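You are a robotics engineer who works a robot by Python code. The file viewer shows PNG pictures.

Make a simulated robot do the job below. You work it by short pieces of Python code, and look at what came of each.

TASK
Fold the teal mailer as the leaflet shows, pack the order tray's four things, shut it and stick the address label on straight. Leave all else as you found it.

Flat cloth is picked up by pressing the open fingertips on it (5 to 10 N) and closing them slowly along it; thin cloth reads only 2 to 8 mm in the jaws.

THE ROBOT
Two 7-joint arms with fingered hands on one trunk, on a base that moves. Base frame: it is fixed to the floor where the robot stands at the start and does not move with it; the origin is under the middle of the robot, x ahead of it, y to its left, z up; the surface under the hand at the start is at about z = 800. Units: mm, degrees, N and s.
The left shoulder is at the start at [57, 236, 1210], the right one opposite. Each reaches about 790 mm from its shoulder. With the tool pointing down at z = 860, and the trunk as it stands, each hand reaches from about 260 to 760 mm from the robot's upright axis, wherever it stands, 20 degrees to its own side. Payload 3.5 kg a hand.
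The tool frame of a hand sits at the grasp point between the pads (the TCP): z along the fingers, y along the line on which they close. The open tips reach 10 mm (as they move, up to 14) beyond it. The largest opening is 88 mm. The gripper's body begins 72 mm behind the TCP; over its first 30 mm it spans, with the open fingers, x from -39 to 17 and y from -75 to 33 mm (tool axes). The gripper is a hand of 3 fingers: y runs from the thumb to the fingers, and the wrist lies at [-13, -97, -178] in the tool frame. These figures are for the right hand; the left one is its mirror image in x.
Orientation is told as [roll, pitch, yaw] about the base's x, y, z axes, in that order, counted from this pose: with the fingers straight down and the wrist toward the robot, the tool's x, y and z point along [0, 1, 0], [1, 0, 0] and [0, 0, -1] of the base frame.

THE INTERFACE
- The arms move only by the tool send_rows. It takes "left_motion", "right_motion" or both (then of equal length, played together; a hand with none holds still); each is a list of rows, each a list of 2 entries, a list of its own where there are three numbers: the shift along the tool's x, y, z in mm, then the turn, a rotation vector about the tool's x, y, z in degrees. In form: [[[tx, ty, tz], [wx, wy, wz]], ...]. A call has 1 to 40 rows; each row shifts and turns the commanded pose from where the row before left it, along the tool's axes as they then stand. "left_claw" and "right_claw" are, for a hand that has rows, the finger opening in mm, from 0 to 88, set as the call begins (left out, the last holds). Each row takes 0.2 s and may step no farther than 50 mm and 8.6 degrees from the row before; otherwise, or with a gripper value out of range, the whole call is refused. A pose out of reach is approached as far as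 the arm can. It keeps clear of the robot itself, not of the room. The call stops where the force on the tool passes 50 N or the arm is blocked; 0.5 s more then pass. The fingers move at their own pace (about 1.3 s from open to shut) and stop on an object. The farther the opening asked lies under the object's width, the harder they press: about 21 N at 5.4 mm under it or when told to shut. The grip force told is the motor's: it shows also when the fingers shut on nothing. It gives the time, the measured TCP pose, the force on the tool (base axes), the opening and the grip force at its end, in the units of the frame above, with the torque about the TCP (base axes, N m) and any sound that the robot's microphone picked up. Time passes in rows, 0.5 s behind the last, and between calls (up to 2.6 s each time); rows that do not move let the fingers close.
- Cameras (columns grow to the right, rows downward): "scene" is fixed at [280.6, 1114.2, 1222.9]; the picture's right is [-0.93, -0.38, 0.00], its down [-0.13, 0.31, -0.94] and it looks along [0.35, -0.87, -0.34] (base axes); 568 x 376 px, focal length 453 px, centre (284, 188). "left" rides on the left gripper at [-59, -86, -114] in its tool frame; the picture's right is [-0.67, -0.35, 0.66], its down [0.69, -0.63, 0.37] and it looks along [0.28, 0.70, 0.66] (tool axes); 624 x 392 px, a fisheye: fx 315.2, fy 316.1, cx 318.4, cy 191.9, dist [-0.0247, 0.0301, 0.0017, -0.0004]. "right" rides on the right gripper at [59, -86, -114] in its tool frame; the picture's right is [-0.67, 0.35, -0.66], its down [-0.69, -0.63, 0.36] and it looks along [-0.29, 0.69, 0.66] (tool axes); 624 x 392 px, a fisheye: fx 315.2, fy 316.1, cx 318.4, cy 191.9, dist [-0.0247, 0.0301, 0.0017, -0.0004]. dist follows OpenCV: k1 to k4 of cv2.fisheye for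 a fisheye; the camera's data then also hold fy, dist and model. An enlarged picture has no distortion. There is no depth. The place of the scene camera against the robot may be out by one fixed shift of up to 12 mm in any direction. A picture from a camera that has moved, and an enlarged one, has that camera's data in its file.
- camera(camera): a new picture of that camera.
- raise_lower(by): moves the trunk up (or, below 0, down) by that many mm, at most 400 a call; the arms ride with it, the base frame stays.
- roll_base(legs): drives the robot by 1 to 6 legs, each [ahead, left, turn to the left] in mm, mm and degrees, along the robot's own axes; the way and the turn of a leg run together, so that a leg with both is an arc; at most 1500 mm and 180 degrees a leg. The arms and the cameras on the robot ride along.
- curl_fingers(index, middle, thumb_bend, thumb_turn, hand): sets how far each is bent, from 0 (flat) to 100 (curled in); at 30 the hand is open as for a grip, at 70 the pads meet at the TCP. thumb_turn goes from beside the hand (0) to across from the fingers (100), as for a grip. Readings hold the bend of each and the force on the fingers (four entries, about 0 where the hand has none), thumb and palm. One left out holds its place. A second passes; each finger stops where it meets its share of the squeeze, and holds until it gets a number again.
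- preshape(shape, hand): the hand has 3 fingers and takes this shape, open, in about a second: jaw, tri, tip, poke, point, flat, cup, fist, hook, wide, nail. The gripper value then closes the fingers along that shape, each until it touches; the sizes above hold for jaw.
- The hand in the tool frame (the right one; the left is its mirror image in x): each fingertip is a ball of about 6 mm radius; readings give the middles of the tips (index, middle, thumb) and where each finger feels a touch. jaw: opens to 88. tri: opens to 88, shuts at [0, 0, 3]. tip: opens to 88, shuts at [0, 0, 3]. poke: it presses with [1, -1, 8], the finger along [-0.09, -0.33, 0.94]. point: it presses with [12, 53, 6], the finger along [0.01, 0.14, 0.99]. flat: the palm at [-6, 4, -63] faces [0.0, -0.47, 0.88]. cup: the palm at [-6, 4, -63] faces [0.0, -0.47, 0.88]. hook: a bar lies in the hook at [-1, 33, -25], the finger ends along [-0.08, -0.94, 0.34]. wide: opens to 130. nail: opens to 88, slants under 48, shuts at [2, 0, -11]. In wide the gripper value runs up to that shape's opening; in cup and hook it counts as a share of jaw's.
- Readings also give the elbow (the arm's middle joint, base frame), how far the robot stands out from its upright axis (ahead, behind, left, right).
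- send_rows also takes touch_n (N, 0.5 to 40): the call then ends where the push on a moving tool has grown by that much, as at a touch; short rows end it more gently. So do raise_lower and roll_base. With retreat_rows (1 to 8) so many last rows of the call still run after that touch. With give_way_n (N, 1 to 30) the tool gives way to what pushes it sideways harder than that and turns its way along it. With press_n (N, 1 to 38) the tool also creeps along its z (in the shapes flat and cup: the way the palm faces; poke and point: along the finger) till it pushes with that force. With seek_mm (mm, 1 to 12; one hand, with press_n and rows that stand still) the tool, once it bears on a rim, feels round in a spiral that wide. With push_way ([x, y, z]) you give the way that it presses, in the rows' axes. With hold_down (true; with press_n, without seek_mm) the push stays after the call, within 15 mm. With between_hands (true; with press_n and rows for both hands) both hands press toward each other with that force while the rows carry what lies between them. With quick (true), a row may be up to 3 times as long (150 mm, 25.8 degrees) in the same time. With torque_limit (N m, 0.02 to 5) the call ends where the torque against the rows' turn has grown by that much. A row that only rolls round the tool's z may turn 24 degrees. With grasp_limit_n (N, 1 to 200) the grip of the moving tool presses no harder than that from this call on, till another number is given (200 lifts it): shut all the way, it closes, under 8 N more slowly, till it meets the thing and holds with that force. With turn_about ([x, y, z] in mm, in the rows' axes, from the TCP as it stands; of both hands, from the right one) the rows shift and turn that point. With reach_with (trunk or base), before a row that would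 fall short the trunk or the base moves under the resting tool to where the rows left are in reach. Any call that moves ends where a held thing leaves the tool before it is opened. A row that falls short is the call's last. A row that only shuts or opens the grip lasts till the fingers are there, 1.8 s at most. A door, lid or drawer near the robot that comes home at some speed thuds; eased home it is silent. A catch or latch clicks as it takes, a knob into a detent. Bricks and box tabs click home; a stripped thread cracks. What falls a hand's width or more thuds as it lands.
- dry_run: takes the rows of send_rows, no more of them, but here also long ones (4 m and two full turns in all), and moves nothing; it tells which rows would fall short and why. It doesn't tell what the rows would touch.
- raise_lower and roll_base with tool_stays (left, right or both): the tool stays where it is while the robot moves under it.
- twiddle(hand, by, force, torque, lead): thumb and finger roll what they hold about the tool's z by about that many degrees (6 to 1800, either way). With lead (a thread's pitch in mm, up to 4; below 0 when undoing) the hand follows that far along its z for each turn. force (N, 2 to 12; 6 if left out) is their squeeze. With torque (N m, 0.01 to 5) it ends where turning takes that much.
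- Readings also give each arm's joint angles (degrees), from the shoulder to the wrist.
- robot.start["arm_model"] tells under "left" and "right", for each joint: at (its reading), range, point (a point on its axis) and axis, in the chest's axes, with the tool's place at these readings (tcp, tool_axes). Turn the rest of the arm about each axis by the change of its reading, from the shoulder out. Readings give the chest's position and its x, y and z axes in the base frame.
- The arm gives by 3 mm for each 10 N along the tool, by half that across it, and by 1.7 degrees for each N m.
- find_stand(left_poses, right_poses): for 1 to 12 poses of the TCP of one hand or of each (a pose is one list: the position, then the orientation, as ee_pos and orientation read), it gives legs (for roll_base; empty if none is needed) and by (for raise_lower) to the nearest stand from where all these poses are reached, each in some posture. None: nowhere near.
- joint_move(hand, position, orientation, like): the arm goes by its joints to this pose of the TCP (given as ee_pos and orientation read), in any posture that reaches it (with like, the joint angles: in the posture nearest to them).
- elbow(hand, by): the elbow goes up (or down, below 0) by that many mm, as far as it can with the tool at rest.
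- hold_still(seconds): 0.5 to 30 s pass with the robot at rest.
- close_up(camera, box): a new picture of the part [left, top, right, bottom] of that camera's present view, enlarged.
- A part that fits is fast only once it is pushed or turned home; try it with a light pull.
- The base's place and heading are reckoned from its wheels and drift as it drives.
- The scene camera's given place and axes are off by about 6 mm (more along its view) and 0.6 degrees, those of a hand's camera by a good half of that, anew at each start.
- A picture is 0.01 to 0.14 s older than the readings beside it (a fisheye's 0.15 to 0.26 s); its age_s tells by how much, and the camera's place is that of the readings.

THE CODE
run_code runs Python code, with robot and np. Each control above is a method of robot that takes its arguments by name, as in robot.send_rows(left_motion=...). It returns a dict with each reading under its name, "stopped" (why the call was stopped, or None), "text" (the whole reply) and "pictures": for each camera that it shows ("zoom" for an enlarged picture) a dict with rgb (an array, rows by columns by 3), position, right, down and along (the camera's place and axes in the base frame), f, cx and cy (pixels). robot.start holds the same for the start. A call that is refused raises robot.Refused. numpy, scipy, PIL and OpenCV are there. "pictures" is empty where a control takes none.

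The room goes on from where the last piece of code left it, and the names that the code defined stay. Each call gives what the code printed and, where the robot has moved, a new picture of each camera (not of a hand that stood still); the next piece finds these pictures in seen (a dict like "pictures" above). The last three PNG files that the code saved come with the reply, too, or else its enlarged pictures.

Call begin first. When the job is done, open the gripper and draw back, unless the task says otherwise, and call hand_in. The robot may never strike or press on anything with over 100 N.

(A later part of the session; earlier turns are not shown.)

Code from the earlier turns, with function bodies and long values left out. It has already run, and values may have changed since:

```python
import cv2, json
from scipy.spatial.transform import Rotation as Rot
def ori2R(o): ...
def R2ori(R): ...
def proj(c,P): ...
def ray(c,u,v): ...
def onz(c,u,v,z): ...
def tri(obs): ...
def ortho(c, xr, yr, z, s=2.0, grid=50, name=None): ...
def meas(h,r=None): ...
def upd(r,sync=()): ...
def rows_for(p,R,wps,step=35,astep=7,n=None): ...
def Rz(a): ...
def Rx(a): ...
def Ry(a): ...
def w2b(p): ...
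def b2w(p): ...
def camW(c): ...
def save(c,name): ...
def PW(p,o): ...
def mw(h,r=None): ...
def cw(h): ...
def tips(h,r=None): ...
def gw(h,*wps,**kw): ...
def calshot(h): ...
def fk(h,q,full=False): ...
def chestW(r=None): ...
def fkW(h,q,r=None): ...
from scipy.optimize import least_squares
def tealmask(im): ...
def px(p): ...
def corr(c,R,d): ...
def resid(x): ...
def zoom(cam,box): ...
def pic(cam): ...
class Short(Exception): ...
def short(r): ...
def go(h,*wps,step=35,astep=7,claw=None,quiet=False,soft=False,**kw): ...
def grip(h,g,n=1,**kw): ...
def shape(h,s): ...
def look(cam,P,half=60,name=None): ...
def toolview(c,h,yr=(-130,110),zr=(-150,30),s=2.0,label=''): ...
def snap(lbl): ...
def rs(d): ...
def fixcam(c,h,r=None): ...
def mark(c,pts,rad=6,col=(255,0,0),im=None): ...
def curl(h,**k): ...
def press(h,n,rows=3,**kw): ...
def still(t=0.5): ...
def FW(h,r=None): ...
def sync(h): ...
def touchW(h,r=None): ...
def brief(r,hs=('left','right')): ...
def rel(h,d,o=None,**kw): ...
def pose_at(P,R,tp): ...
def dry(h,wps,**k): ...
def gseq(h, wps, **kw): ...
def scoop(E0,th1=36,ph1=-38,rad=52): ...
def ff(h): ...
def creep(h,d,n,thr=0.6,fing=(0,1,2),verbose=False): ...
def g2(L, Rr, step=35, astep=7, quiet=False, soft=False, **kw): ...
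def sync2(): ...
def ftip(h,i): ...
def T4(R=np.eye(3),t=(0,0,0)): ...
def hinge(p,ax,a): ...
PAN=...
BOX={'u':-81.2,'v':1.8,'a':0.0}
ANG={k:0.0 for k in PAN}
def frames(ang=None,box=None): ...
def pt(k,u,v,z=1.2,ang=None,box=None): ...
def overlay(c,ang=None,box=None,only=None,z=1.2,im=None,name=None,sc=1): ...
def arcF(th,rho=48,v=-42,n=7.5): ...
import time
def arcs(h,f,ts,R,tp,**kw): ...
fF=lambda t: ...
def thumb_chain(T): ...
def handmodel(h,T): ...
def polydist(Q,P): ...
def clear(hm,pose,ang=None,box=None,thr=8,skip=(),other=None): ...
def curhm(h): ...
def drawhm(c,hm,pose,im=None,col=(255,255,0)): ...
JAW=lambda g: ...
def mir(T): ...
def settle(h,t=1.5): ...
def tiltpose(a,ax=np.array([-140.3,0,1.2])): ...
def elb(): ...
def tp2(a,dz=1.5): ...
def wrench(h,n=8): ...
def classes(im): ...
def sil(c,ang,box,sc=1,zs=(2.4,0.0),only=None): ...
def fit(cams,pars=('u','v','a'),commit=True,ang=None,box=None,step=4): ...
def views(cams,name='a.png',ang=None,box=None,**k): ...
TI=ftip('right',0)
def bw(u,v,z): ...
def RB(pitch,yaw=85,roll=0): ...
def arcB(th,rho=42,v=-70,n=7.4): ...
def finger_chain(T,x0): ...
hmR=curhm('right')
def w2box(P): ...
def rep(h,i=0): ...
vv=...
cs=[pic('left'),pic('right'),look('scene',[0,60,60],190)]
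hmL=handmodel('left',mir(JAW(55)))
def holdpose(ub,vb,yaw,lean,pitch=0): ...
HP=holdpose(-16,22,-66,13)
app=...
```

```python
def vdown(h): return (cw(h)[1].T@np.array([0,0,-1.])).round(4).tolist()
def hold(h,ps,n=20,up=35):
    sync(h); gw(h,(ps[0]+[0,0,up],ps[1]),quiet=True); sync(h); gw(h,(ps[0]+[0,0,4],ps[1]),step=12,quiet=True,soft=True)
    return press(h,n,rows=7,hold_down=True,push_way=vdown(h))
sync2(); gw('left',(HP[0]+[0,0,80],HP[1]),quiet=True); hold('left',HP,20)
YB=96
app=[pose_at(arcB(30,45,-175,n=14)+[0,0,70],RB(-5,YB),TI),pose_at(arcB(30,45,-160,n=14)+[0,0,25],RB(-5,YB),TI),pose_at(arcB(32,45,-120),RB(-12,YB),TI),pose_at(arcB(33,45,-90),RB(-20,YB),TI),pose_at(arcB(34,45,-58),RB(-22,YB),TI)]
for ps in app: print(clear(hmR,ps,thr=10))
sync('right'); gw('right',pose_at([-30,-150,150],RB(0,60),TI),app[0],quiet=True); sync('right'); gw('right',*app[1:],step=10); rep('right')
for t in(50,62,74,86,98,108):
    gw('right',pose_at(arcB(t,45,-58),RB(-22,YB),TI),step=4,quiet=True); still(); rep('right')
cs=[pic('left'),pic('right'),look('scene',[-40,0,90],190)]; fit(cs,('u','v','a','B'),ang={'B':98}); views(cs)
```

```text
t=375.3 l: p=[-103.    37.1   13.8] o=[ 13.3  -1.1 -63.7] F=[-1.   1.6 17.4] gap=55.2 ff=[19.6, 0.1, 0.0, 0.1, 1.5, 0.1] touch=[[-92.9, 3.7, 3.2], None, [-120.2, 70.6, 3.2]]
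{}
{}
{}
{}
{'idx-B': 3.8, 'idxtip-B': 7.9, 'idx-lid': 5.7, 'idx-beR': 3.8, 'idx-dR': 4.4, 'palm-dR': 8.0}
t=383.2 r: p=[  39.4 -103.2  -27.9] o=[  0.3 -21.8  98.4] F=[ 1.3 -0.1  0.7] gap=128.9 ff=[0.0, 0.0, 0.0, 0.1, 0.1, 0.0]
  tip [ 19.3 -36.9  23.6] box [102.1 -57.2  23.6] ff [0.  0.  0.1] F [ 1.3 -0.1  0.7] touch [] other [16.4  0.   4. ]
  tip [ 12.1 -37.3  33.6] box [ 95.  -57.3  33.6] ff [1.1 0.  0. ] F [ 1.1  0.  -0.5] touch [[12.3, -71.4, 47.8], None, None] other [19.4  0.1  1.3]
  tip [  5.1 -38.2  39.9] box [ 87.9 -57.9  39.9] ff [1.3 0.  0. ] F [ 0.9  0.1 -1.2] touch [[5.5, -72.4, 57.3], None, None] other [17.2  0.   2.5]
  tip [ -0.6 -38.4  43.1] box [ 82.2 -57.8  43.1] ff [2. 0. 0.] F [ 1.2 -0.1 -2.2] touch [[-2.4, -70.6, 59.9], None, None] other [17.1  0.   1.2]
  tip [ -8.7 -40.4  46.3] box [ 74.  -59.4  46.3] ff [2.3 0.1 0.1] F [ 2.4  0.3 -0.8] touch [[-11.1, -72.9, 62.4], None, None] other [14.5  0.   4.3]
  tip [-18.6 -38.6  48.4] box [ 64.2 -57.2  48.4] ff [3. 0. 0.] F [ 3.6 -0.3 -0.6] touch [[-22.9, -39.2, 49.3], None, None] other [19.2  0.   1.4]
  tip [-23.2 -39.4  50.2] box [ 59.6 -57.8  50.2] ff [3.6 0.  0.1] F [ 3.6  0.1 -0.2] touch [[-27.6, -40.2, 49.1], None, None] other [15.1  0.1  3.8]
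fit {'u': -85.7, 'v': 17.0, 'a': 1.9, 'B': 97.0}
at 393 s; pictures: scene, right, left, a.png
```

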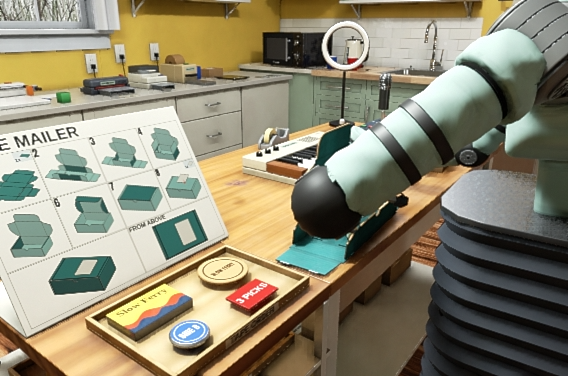

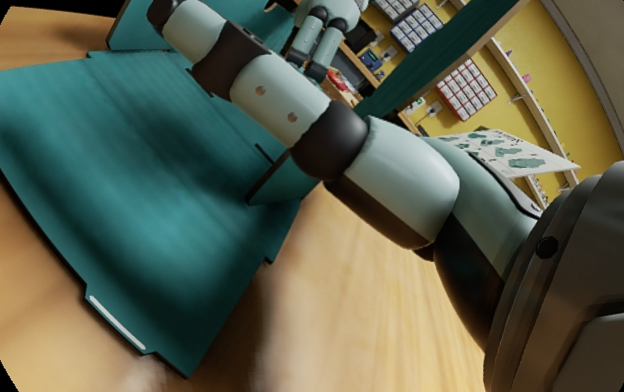

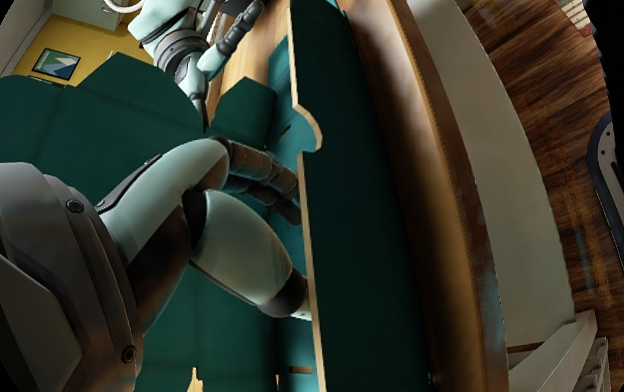

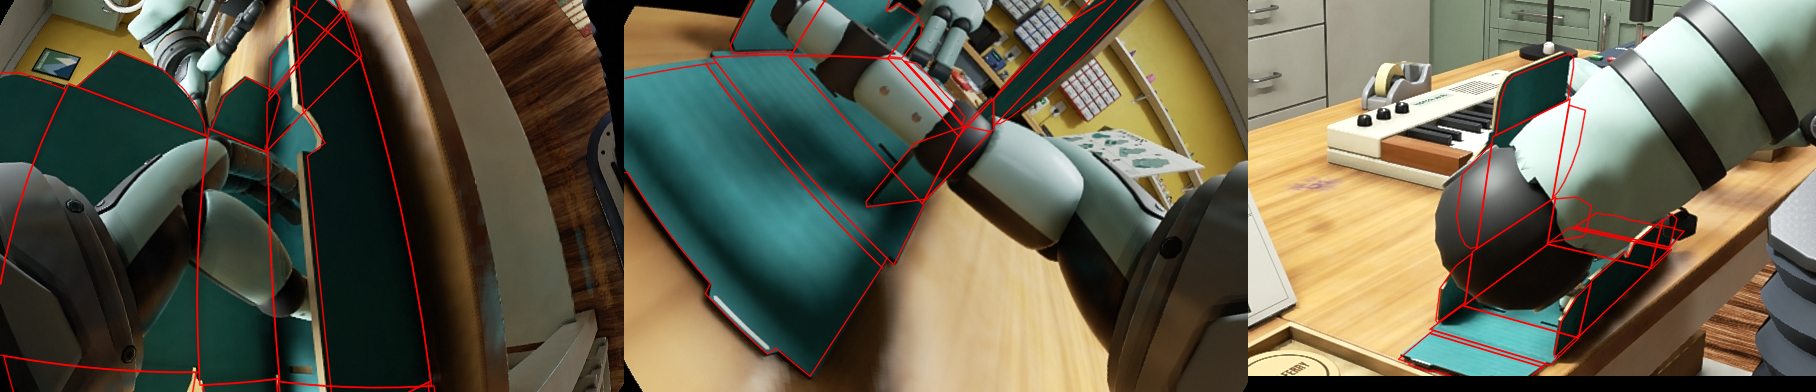

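```python
def angB(h='right',i=0):
    q=w2box(tips(h)[i]); d=np.array([q[0]-59.3,q[2]-1.2]); return np.degrees(np.arctan2(d[1],d[0])+np.arcsin(7.4/np.linalg.norm(d)))
print(angB())
for t in(116,124,130,135):
    gw('right',pose_at(arcB(t,45,-58),RB(-22,YB),TI),step=4,quiet=True); still(); rep('right'); print(t,angB(),FW('left'))
cs=[pic('left'),pic('right'),look('scene',[-40,0,90],190)]; fit(cs,('u','v','a','B','lid'),ang={'B':120,'lid':-5,'beR':5}); views(cs)
```

```text
97.10345333731836
  tip [-28.1 -39.7  48.9] box [ 55.7 -58.5  48.9] ff [6.4 0.  0. ] F [ 7.1 -1.8  0.6] touch [[-32.8, -40.5, 48.5], None, None] other [15.2  0.   4. ]
116 103.21861458386854 [-2.8  0.7 21.3]
  tip [-33.1 -39.9  48.3] box [ 50.7 -58.6  48.3] ff [6.9 0.1 0. ] F [ 7.3 -1.9  1.8] touch [[-35.8, -39.7, 47.6], None, None] other [20.3  0.1  0.1]
124 109.22764864398422 [-3.2  2.5 20.3]
  tip [-35.7 -39.1  47.8] box [ 48.1 -57.7  47.8] ff [7.2 0.1 0. ] F [ 6.4 -1.9  3.7] touch [[-40.2, -38.9, 46.9], None, None] other [20.2  0.1  1. ]
130 112.3539137474187 [-3.5  2.9 20.8]
  tip [-40.8 -39.4  49.2] box [ 43.  -57.9  49.2] ff [7.3 0.  0. ] F [ 6.4 -1.1  4. ] touch [[-44.7, -39.8, 46.7], None, None] other [17.6  0.   1.9]
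135 117.13030875576598 [-2.7  1.6 19.9]
fit {'u': -86.6, 'v': 16.7, 'a': 1.1, 'B': 116.9, 'lid': -4.9}
at 398 s; pictures: scene, right, a.png
```

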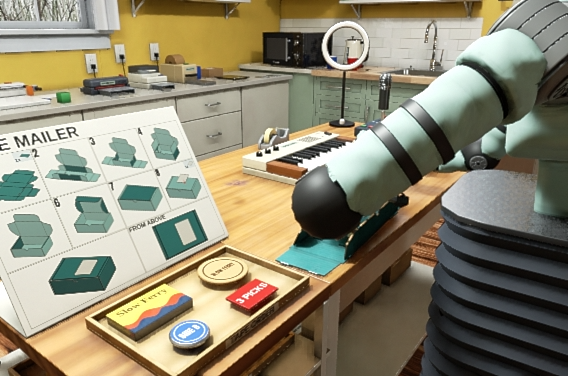

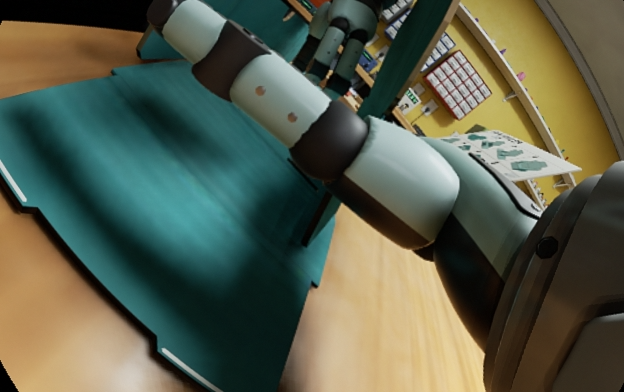

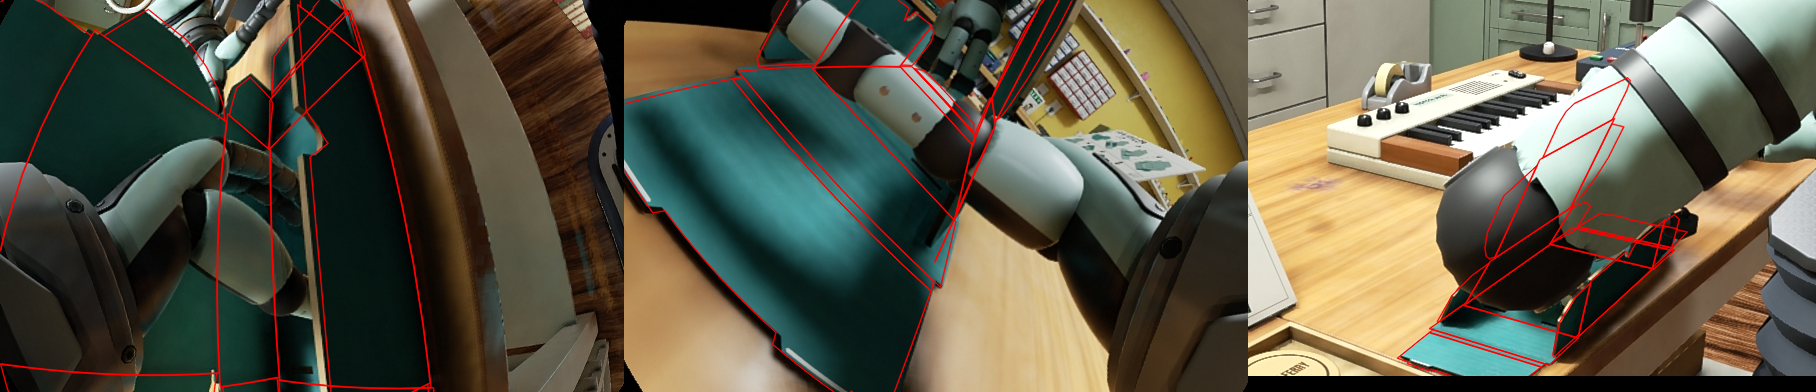

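```python
for t in(139,143,146):
    gw('right',pose_at(arcB(t,46,-58),RB(-22,YB),TI),step=4,quiet=True); still(); rep('right'); print(t,angB())
    if angB()>123: break
c1=pic('right')
for t in(130,115,100,88,78,68):
    gw('right',pose_at(arcB(t,46,-58),RB(-22,YB),TI),step=5,quiet=True,soft=True); print(t,angB(),ff('right'))
still()
cs=[pic('left'),pic('right'),look('scene',[-40,0,90],190)]; fit(cs,('u','v','a','B','lid','beR'),ang={'B':88,'lid':0,'beR':10}); views(cs)
```

```text
tip [-48.9 -40.5  45.4] box [ 36.6 -57.9  45.4] ff [4.7 0.  0.1] F [ 4.5 -0.9  1. ] touch [[-52.4, -40.4, 43.3], None, None] other [18.3  0.   1.7]
139 125.72929332102656
130 120.64059922311897 [2.1 0.1 0. ]
115 111.0847544040385 [1.1 0.  0. ]
100 97.42738540449986 [0.4 0.  0. ]
88 86.71392999178504 [0.  0.  0.1]
78 79.53129803628059 [0.1 0.  0.1]
68 70.6211204201974 [0.  0.1 0.1]
fit {'u': -90.1, 'v': 15.9, 'a': 0.8, 'B': 89.3, 'lid': -3.4, 'beR': 13.6}
at 405 s; pictures: scene, right, a.png
```

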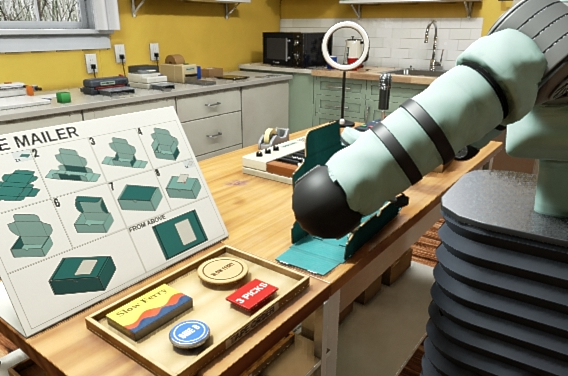

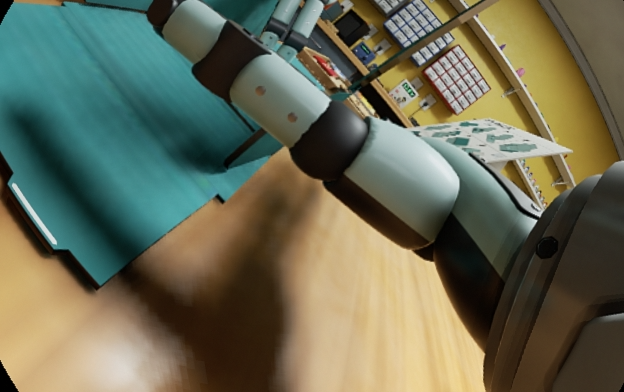

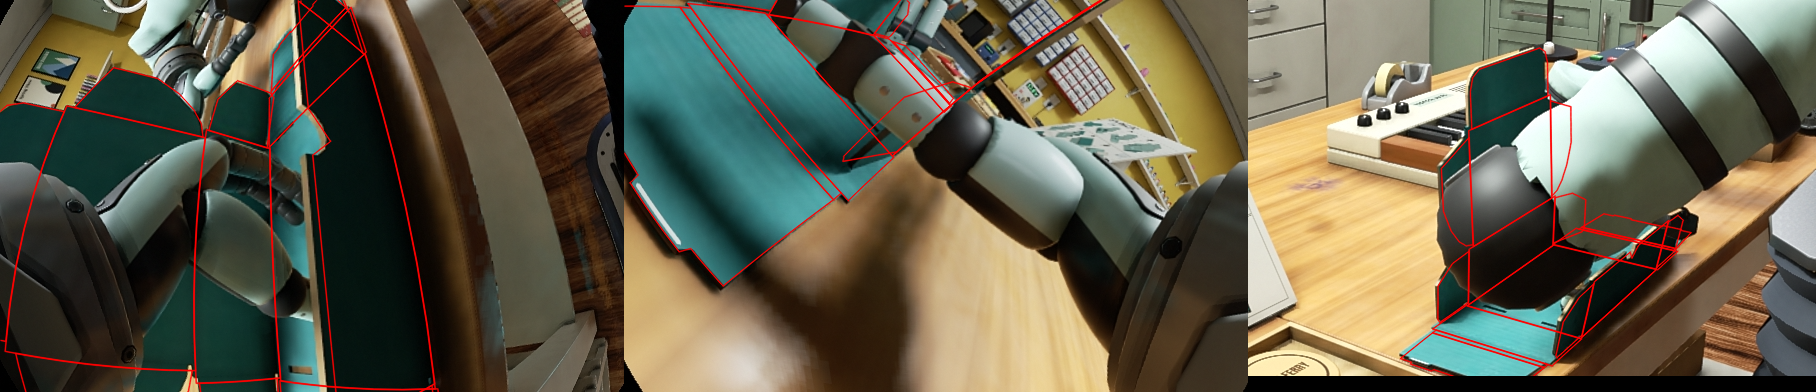

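```python
gw('right',pose_at(bw(90,-135,45),RB(-15,90),TI),step=12,soft=True)
sync('left'); rel('left',[0,0,25],quiet=True,soft=True)
HP=holdpose(5,22,-80,0); hold('left',HP,18); still()
cs=[pic('left'),pic('right'),look('scene',[-40,0,90],190)]; fit(cs,('u','v','a','B','lid','beR','F'),ang={'F':78}); views(cs)
overlay(cs[0],z=2.4,sc=2,name='b.png');
```

```text
t=407.2 r: p=[  13.1 -192.5    5.8] o=[  0.1 -15.   90.9] F=[-0.7 -0.5  0.7] gap=129.0 ff=[0.0, 0.1, 0.0, 0.0, 0.0, 0.0]
t=413.1 l: p=[-86.6  37.7  12.9] o=[  0.2  -0.1 -79.1] F=[ 0.4  0.4 15.2] gap=56.8 ff=[2.4, 6.2, 0.0, 0.0, 10.7, 0.1] touch=[[-88.5, 0.2, 3.6], [-72.0, 6.9, 2.5], [-98.3, 75.3, 3.3]]
fit {'u': -84.5, 'v': 17.6, 'a': 0.1, 'B': 94.5, 'lid': -9.3, 'beR': 10.0, 'F': 82.9}
at 414 s; pictures: scene, right, left, a.png, b.png
```

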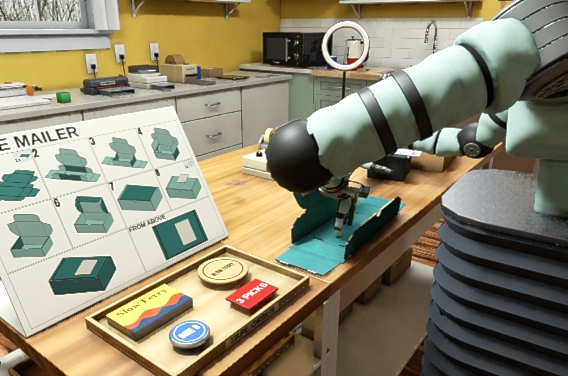

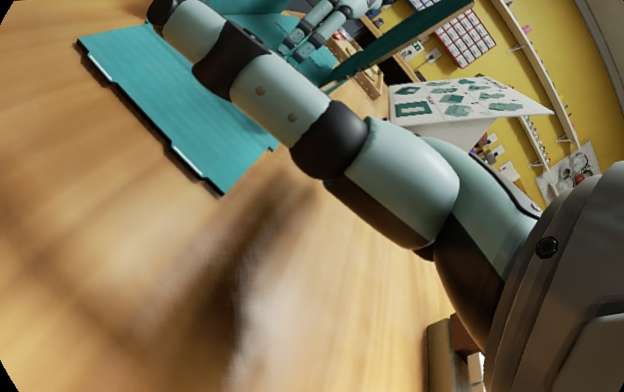

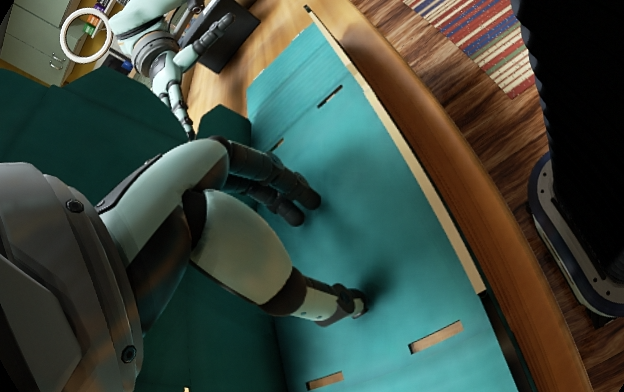

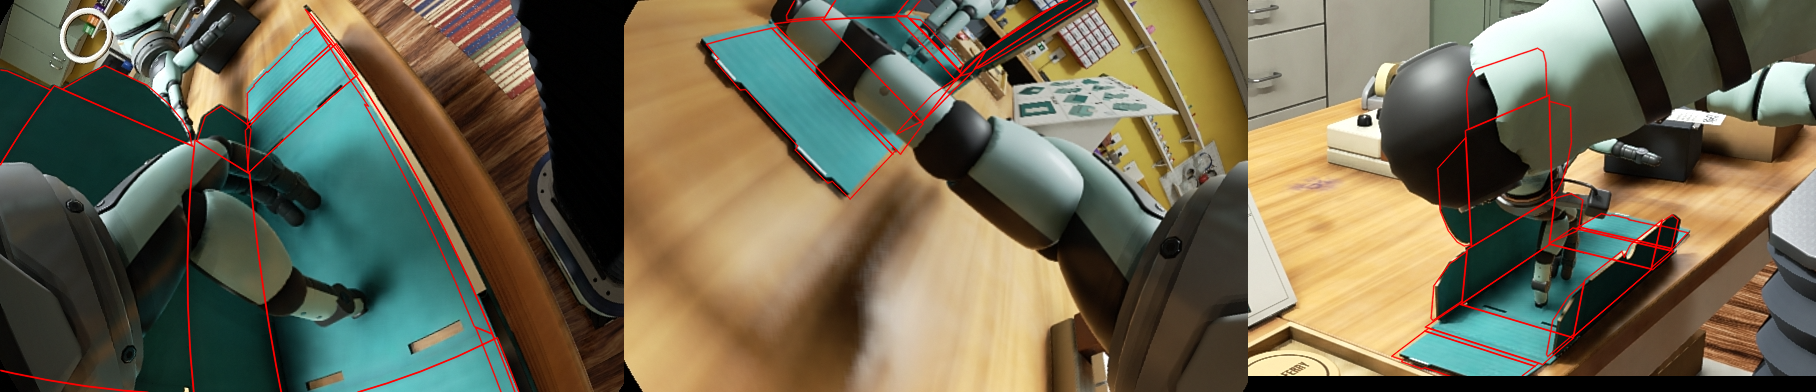

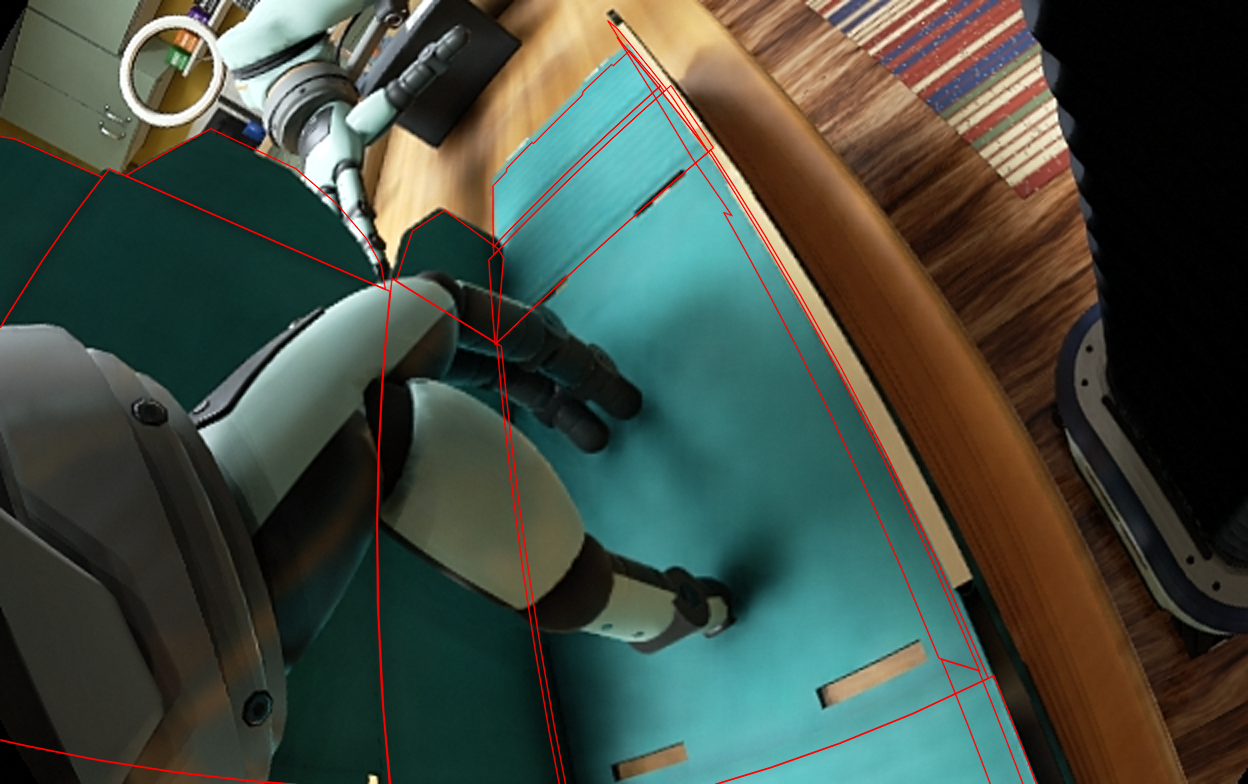

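```python
def cutedges():
    E=[]
    crease={'base':[0,1,2,3],'F':[6],'B':[3],'lid':[0,1,2,3],'tuck':[7]}
    for k,(_,_,_,P) in PAN.items():
        P=np.array(P,float); n=len(P); area=np.sum(P[:,0]*np.roll(P[:,1],-1)-np.roll(P[:,0],-1)*P[:,1])
        skip=crease.get(k)
        if k=='B': skip=[0,1,2,3]
        if k=='F': skip=[0,5,6]
        if skip is None: skip={'fe':[n-1],'be':[n-1],'d':[n-1],'i':[n-1,2,3,4,6,7,8],'o':[1,3],'s':[0,1,2,3]}[k[:-1]]
        for i in range(n):
            if i in skip: continue
            a,b=P[i],P[(i+1)%n]; L=np.linalg.norm(b-a); t=(b-a)/L; nr=np.array([t[1],-t[0]])*np.sign(area)
            if k=='F' and i in(2,3): continue
            m=max(1,int(L/6))
            for f in (np.arange(m)+.5)/m: E.append((k,a+(b-a)*f,t,nr))
    for su in(1,-1):
        for sv in(1,-1):
            for u in(23,28,33,38):
                E.append(('base',np.array([u*su,84.2*sv]),np.array([1.,0]),np.array([0,sv*1.])))
            for v in(85.7,87.3):
                E.append(('base',np.array([19*su,v*sv]),np.array([0,1.]),np.array([su*1.,0]))); E.append(('base',np.array([43*su,v*sv]),np.array([0,1.]),np.array([-su*1.,0])))
    return E
CE=cutedges(); CK=np.array([e[0] for e in CE]); CP=np.array([e[1] for e in CE]); CT=np.array([e[2] for e in CE]); CN=np.array([e[3] for e in CE])
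def epts(F,Z,idx=None,off=None):
    P=CP if off is None else CP+off; X=np.zeros((len(CP),3))
    for k in PAN:
        m=CK==k
        if m.any(): X[m]=P[m]@F[k][:3,:2].T+np.outer(Z[m],F[k][:3,2])+F[k][:3,3]
    return X
from scipy.ndimage import map_coordinates
def efit(cams,pars=('u','v','a'),commit=True,ang=None,box=None,radii=(5,3,2,1.5),prior=6,quiet=False,ret=False):
    ang={**ANG,**(ang or {})}; box={**BOX,**(box or {})}
    def unpack(x):
        a=dict(ang); b=dict(box)
        for p,v in zip(pars,x): (a if p in ang else b)[p]=float(v)
        return a,b
    x0=np.array([ang[p] if p in ang else box.get(p,0) for p in pars],float); x=x0.copy()
    ims=[cv2.GaussianBlur(c['rgb'],(0,0),0.6).astype(np.float32) for c in cams]
    for Rmm in radii:
        F=frames(*unpack(x)); data=[]
        for c,im in zip(cams,ims):
            Nn=np.array([F[k][:3,2] for k in CK]); X=epts(F,np.full(len(CP),1.2)); V=c['position']-X; D=np.linalg.norm(V,axis=1); cosv=(V*Nn).sum(1)/D
            Z=np.where(cosv>0,2.4,0.0); X=epts(F,Z); ok=(np.abs(cosv)>0.12)&(-(V@c['along'])/D>0.2)
            for k,M in F.items():
                o=(c['position']-M[:3,3])@M[:3,:3]; q=(X-M[:3,3])@M[:3,:3]; t=(1.2-o[2])/(q[:,2]-o[2]+1e-9); hit=o[:2]+t[:,None]*(q[:,:2]-o[:2])
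                ok&=~((t>0)&(t*D<D-2.5)&(CK!=k)&(polydist(hit,PAN[k][3])<1.0))
            uv=proj(c,X); tg=proj(c,epts(F,Z,off=CT))-uv; no=proj(c,epts(F,Z,off=CN))-uv
            n2=np.c_[tg[:,1],-tg[:,0]]; n2/=np.linalg.norm(n2,axis=1,keepdims=True)+1e-9; n2*=np.sign((n2*no).sum(1))[:,None]
            ppm=c['f']/D; Rp=np.clip(Rmm*ppm,2.5,40); S=np.linspace(-1,1,41)
            Q=uv[:,None]+n2[:,None]*(S[None]*Rp[:,None])[...,None]-.5; H,W=im.shape[:2]
            ok&=(Q[...,0].min(1)>1)&(Q[...,0].max(1)<W-2)&(Q[...,1].min(1)>1)&(Q[...,1].max(1)<H-2)
            I=np.where(ok)[0]
            if not len(I): continue
            pr=np.stack([map_coordinates(im[...,j],[Q[I,:,1],Q[I,:,0]],order=1) for j in range(3)],-1)
            gb=pr[...,1:].mean(-1); te=((gb-pr[...,0])/(gb+4)>0.3)&(pr[...,2]>0.7*pr[...,1])&(gb>9)
            lg=np.log(pr+12); g=np.linalg.norm(lg[:,2:]-lg[:,:-2],axis=-1)/(2*Rp[I,None]/20); keep=[];tgt=[]
            for j,i in enumerate(I):
                gg=g[j]; pk=[m for m in range(1,38) if gg[m]>=gg[m-1] and gg[m]>gg[m+1] and gg[m]>0.07 and te[j,max(0,m+1-int(np.ceil(2*20/Rp[i])))]]
                if not pk: continue
                gm=max(gg[m] for m in pk); pk=[m for m in pk if gg[m]>0.4*gm]
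                m=min(pk,key=lambda m:abs(m-19)+(0.5*(m-19) if m>19 else 0)); keep.append(i); tgt.append((uv[i]*n2[i]).sum()+S[m+1]*Rp[i])
            if keep: data.append((c,Z,np.array(keep),n2[keep],np.array(tgt),ppm[keep]))
        def res(x):
            F=frames(*unpack(x)); out=[((proj(c,epts(F,Z)[I])*n2).sum(1)-tg)/np.hypot(ppm*0.6,0.5) for c,Z,I,n2,tg,ppm in data]
            return np.concatenate(out+[(x-x0)/prior])
        s=least_squares(res,x,loss='cauchy',f_scale=1.5,x_scale=1.0); x=s.x
    a,b=unpack(x); n=sum(len(d[2]) for d in data)
    sd=np.sqrt(np.diag(np.linalg.inv(s.jac.T@s.jac+1e-6*np.eye(len(x)))))
    if not quiet: print('efit',{p:f'{v:.1f}~{e:.1f}' for p,v,e in zip(pars,x,sd)},'n',n,'med',round(float(np.median(np.abs(s.fun))),2))
    if commit: ANG.update(a); BOX.update(b)
    return a,b
t0=time.time(); efit(cs,('u','v','a','B','lid','beR','F'),ang={'F':78,'B':89,'lid':-2},box={'u':-88,'v':17,'a':0.8}); print(time.time()-t0); views(cs); overlay(cs[0],z=2.4,sc=2,name='b.png');
```

```text
efit {'u': '-88.5~0.1', 'v': '14.8~0.3', 'a': '0.9~0.0', 'B': '87.8~0.4', 'lid': '-1.6~0.5', 'beR': '10.0~0.5', 'F': '83.2~0.2'} n 316 med 0.7
0.8170082569122314
at 414 s; pictures: a.png, b.png
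```

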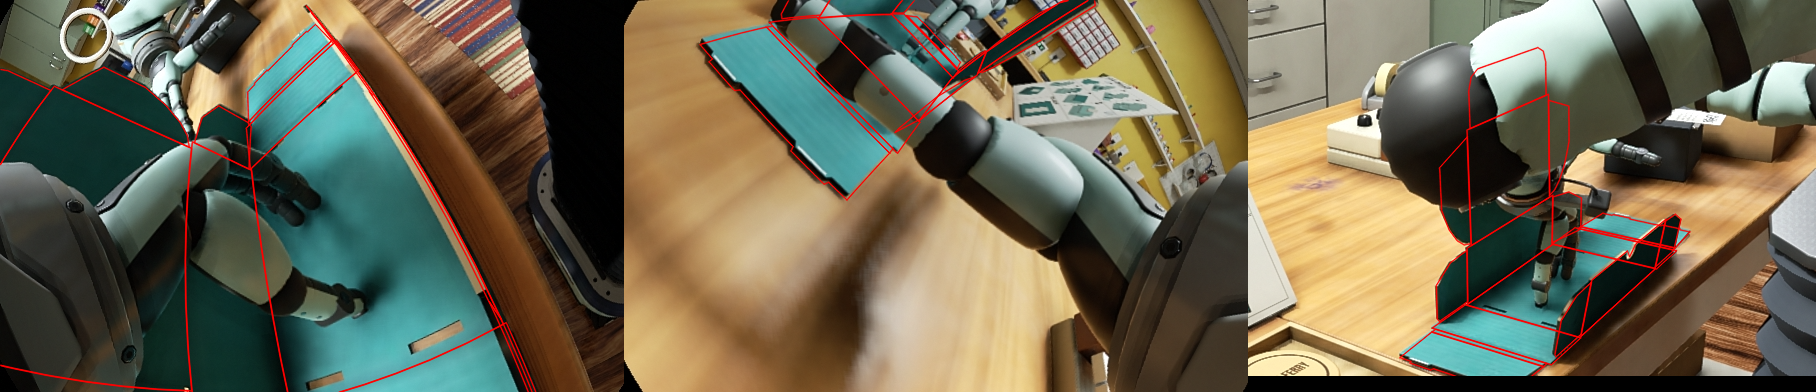

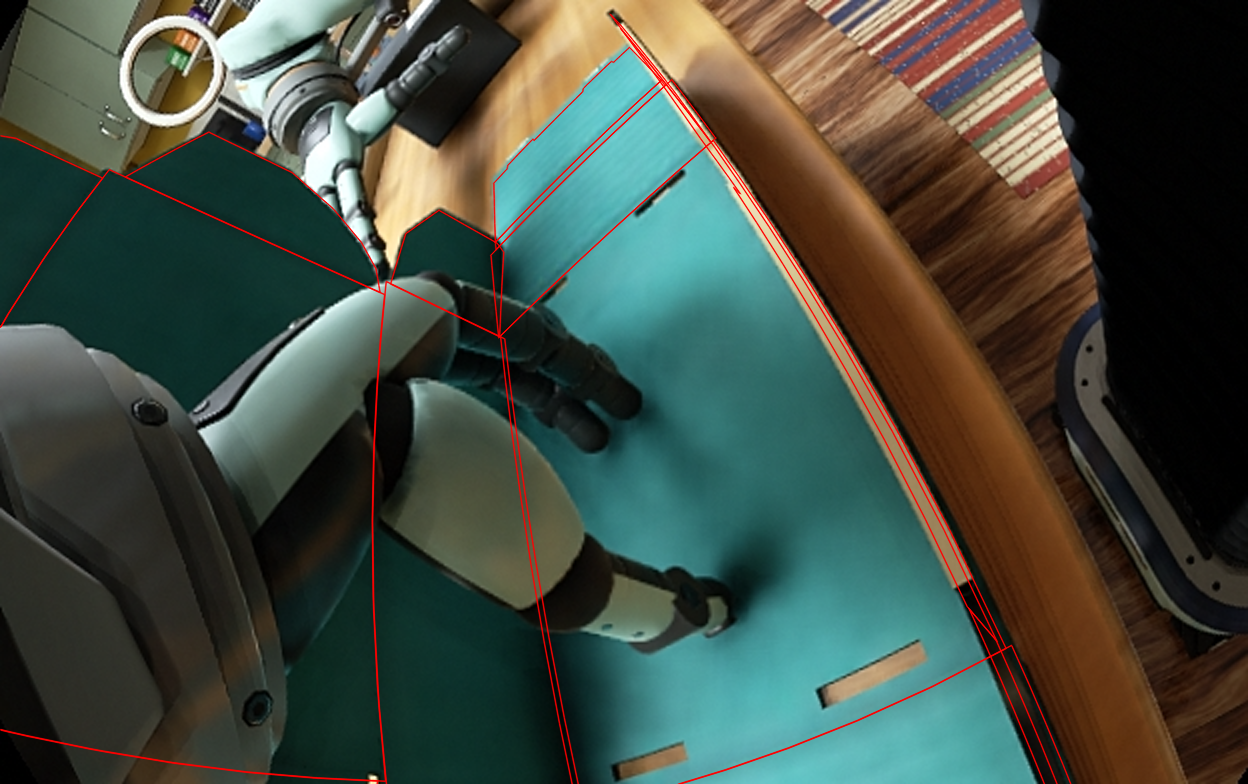

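```python
def arcE(k,ph,d=40,s=28,n=7.4):
    return pt(k,(59.3+s)*(1 if k[0]=='b' else -1),(90.3+d)*(1 if k[2]=='L' else -1),1.2-n,ang={k:ph})
def angE(k,T):
    M=frames()[PAN[k][0]]; q=(T-M[:3,3])@M[:3,:3]; d=np.array([abs(q[1])-90.3,q[2]-1.2]); return np.degrees(np.arctan2(d[1],d[0])+np.arcsin(7.4/np.linalg.norm(d)))
RE=RB(-10,92)
for ph in(-5,20,50,80,100,120): print(ph,clear(hmR,pose_at(arcE('beR',ph),RE,TI),{'beR':max(ph,10)},thr=7,other=(curhm('left'),mw('left'))))
sync('right'); gw('right',pose_at(arcE('beR',-10),RE,TI),step=10,quiet=True)
for ph in(10,25,40,55,70,85,100):
    gw('right',pose_at(arcE('beR',ph),RE,TI),step=4,quiet=True); print(ph,angE('beR',tips('right')[0]).round(1),ff('right'),touchW('right'))
for ph in(92,84,76,68,60):
    gw('right',pose_at(arcE('beR',ph),RE,TI),step=4,quiet=True,soft=True); print(ph,angE('beR',tips('right')[0]).round(1),ff('right'),touchW('right'))
cs=[pic('left'),pic('right'),look('scene',[-40,0,60],150)]; efit(cs,('beR',),ang={'beR':80},radii=(10,5,3,2),prior=30); views(cs)
```

```text
-5 {}
20 {'idx-beR': 3.0, 'idxtip-beR': 0.2}
50 {'midtip-beR': 4.1, 'idxtip-beR': 0.2}
80 {'midtip-beR': -6.0, 'idxtip-beR': 0.2, 'mid-beR': 4.1}
100 {'midtip-beR': -6.5, 'idxtip-beR': 0.2, 'mid-beR': -2.4}
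120 {'midtip-beR': -7.0, 'idxtip-beR': 0.2, 'mid-beR': -7.0}
10 12.1 [0.1 0.  0.1] []
25 25.7 [0.7 0.  0.1] [[-40.4, -104.2, 35.5], None, None]
40 39.3 [1.2 0.1 0.1] [[-48.3, -101.4, 33.3], None, None]
55 56.7 [1.  0.1 0.1] [[-56.4, -95.3, 34.2], None, None]
70 71.5 [0.  2.4 0.1] [None, [-44.1, -78.9, 29.7], None]
85 87.0 [0.1 2.1 0. ] [None, [-43.9, -70.1, 25.4], None]
100 102.3 [0.1 1.7 0. ] [None, [-46.7, -59.5, 27.1], None]
92 96.4 [0.1 0.9 0. ] [None, [-48.2, -62.7, 28.4], None]
84 85.5 [0.  0.7 0. ] [None, [-44.3, -70.7, 27.9], None]
76 77.5 [0.  0.1 0. ] []
68 72.3 [0.1 0.  0. ] []
60 65.7 [0.1 0.  0.1] []
efit {'beR': '93.0~0.5'} n 281 med 0.88
at 427 s; pictures: scene, right, a.png
```

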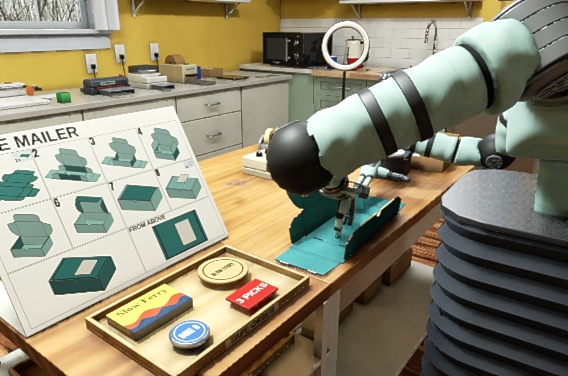

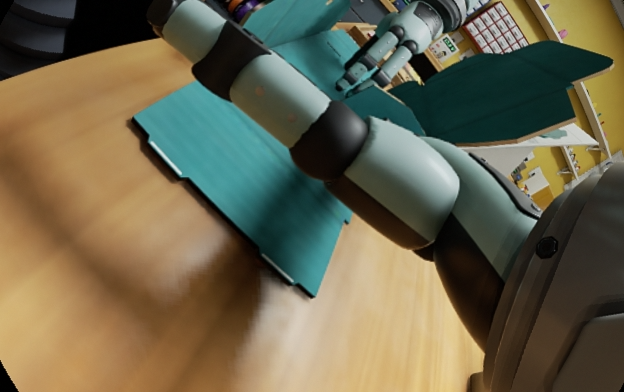

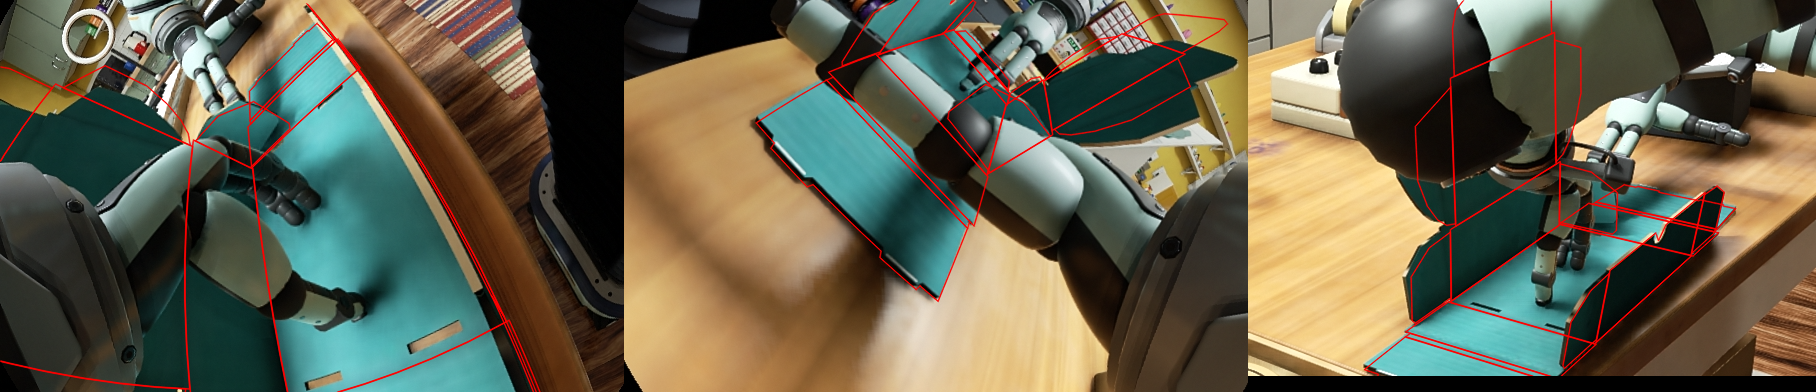

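```python
gw('right',pose_at(bw(30,-150,45),RB(-5,90),TI),step=12,soft=True,quiet=True); still()
cs=[pic('left'),pic('right'),look('scene',[-40,0,60],150)]
fit(cs,('B','lid','beR'),ang={'B':80,'lid':0,'beR':88}); efit(cs,('u','v','a','B','lid','beR'),prior=15); views(cs)
```

```text
fit {'B': 82.6, 'lid': -6.0, 'beR': 89.8}
efit {'u': '-88.5~0.1', 'v': '15.6~0.2', 'a': '0.5~0.0', 'B': '81.6~0.2', 'lid': '-4.9~0.3', 'beR': '88.5~0.5'} n 398 med 0.51
at 428 s; pictures: scene, right, a.png
```

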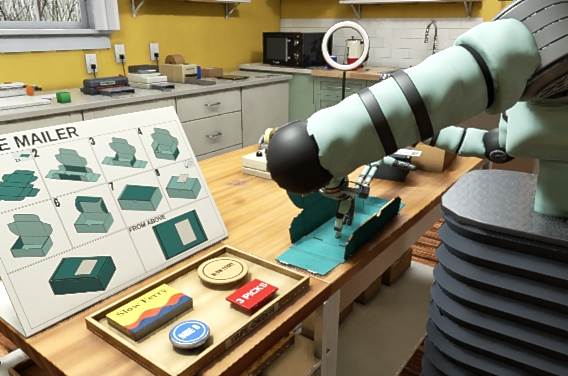

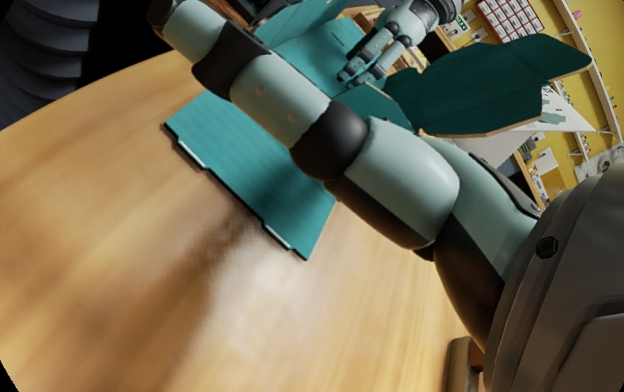

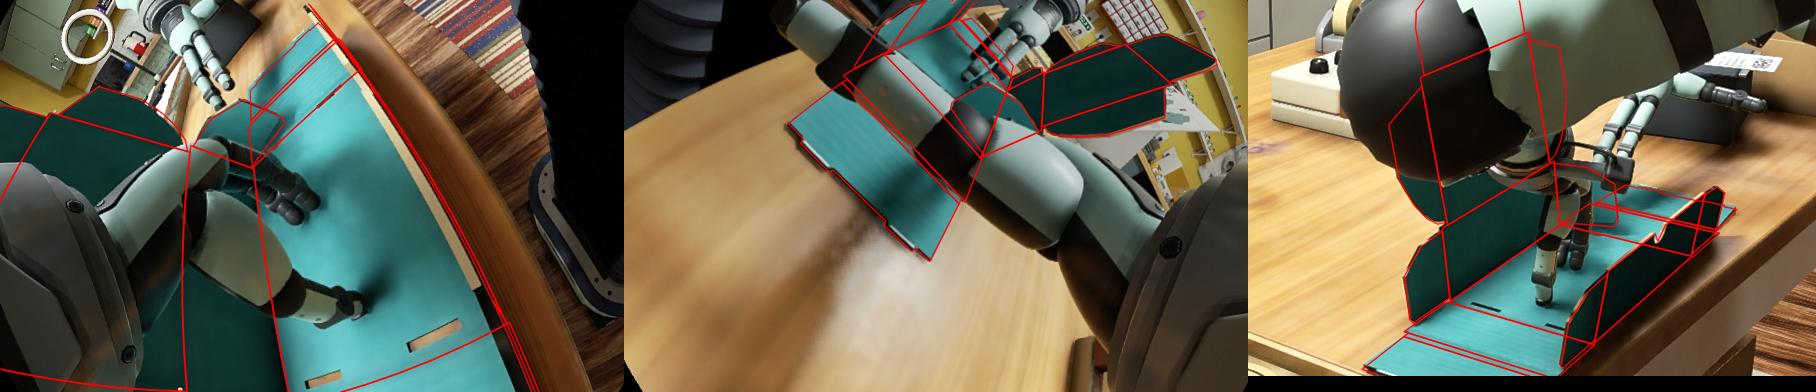

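```python
gw('right',pose_at(bw(0,-170,100),RB(0,85),TI),quiet=True)
curl('right',thumb_bend=70,thumb_turn=0); settle('right',2); TI=ftip('right',0); TM=ftip('right',1); hmR=curhm('right')
def arcF(th,rho=46,v=-55,n=7.4): return pt('F',-59.3-rho,v,1.2-n,ang={'F':th})
def angF(T):
    q=w2box(T); d=np.array([-q[0]-59.3,q[2]-1.2]); return np.degrees(np.arctan2(d[1],d[0])+np.arcsin(7.4/np.linalg.norm(d)))
RFf=RB(-10,72)
pth=[pose_at(arcF(60,v=-110)+[0,0,60],RFf,TM),pose_at(arcF(62,v=-58),RFf,TM)]+[pose_at(arcF(t,v=-58),RFf,TM) for t in(85,105,127)]
for ps,t in zip(pth,(83,83,85,105,127)): print(clear(hmR,ps,{'F':t},thr=8,other=(curhm('left'),mw('left'))))
print(clear(curhm('left'),mw('left'),{'F':128},thr=10,skip=('idxtip','midtip','thumbtip')))
dry('right',pth+[pose_at(arcF(140,v=-58),RFf,TM)]);
```

```text
right [[9.9, 82.1, -22.7], [-9.6, 89.6, -16.5], [77.5, 13.1, -51.5]] [0.0, 0.0, 78.0, 16.0] [0.0, 0.0, 0.0, 0.0, 0.1, 0.0]
right [[9.9, 82.1, -22.7], [-9.6, 89.6, -16.5], [80.5, 8.0, -53.1]] [0.0, 0.0, 76.0, 7.0] 92.6
{}
{}
{'midtip-F': 0.2, 'mid-F': 1.9}
{'midtip-F': 0.2, 'mid-F': 4.5}
{'midtip-F': 0.2, 'mid-F': 6.7}
{'thumb-F': 9.8}
12 every row is in reach
right fingertips at the last pose, as now bent (base frame): [[420.0, 146.0, 841.0], [440.0, 144.0, 837.0], [319.0, 115.0, 859.0]]
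at 433 s; pictures: scene, right
```

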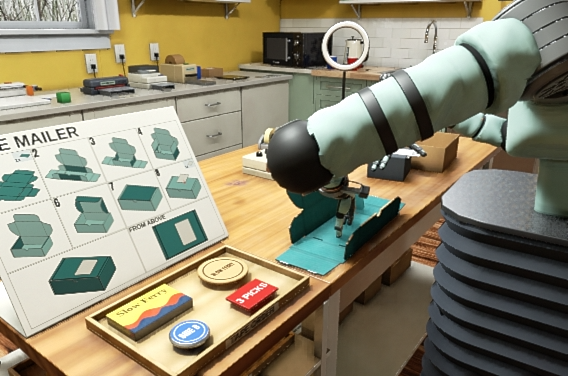

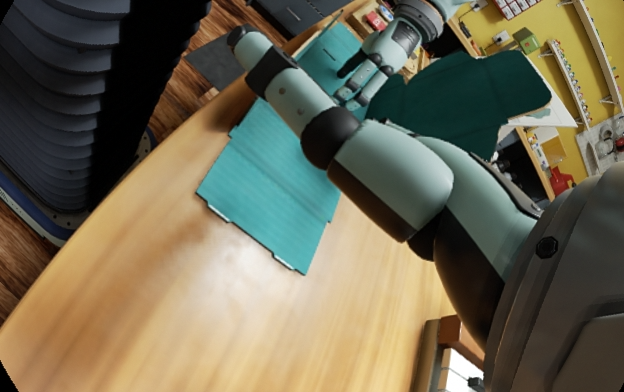

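```python
shape('right','flat'); settle('right',2); TI=ftip('right',0); TM=ftip('right',1); hmR=curhm('right')
pth=[pose_at(arcF(60,v=-110)+[0,0,70],RFf,TM),pose_at(arcF(62,v=-58),RFf,TM)]
gw('right',pth[0],quiet=True); sync('right'); gw('right',pth[1],step=12); elb()
for t in(85,100,112,122,130,136,141,145):
    gw('right',pose_at(arcF(t,v=-58),RFf,TM),step=4,quiet=True); still(); a=angF(tips('right')[1]); print(t,a.round(1),ff('right'),touchW('right'),ff('left'))
    if a>125.5: break
c1=pic('left')
for t in(125,110,98,88,78,68):
    gw('right',pose_at(arcF(t,v=-58),RFf,TM),step=5,quiet=True,soft=True); print(t,angF(tips('right')[1]).round(1),ff('right'))
efit([c1],('u','v','a','F'),ang={'F':127},commit=False)
cs=[pic('left'),pic('right'),look('scene',[-80,0,40],150)]; efit(cs,('u','v','a','F'),ang={'F':90},prior=15); views(cs)
```

```text
right flat [[9.8, 80.4, -21.0], [-9.6, 89.6, -16.5], [37.1, 46.1, -39.8]] [0.0, 0.0, 33.0, 3.0] 80.5
right [[9.8, 80.4, -21.0], [-9.6, 89.6, -16.5], [33.8, 48.1, -40.7]] [0.0, 0.0, 70.0, 0.0] 80.5
t=439.7 r: p=[-214.7 -122.7    6.4] o=[-0.1 -9.8 72.6] F=[-0.2 -0.6  0.9] gap=80.5 ff=[0.0, 0.0, 0.0, 0.1, 0.0, 0.1]
{'left': ([-199.0, 393.0, 274.0], [55.1, 44.9, -76.3, 105.6, 77.7, -45.9, 1.9]), 'right': ([-515.0, -314.0, 115.0], [-16.6, 13.6, -11.3, 129.3, 77.4, -94.6, -27.9])}
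85 81.2 [0. 0. 0.] [] [ 0.  13.3  4.8]
100 94.6 [0.1 1.3 0. ] [None, [-144.9, -39.0, 47.3], None] [ 0.  12.8  5.7]
112 107.9 [0.1 2.  0. ] [None, [-135.4, -41.5, 43.8], None] [ 0.  11.6  6.5]
122 119.2 [0.  2.9 0. ] [None, [-129.7, -43.2, 41.2], None] [0.  9.5 9.3]
130 123.1 [0.1 2.9 0. ] [None, [-121.0, -40.6, 45.4], None] [0.  8.8 9.7]
136 130.6 [0.1 4.  0. ] [None, [-119.5, -43.3, 37.7], None] [0.8 7.5 9.1]
125 120.3 [0.  2.1 0.1]
110 107.9 [0.  0.8 0. ]
98 96.6 [0.1 0.2 0.1]
88 83.4 [0.1 0.  0. ]
78 74.0 [0.1 0.1 0. ]
68 64.0 [0. 0. 0.]
efit {'u': '-87.2~0.1', 'v': '13.6~0.3', 'a': '1.0~0.1', 'F': '127.6~0.5'} n 116 med 0.34
efit {'u': '-87.7~0.1', 'v': '14.2~0.2', 'a': '0.9~0.0', 'F': '94.0~0.2'} n 376 med 0.66
at 455 s; pictures: scene, right, a.png
```

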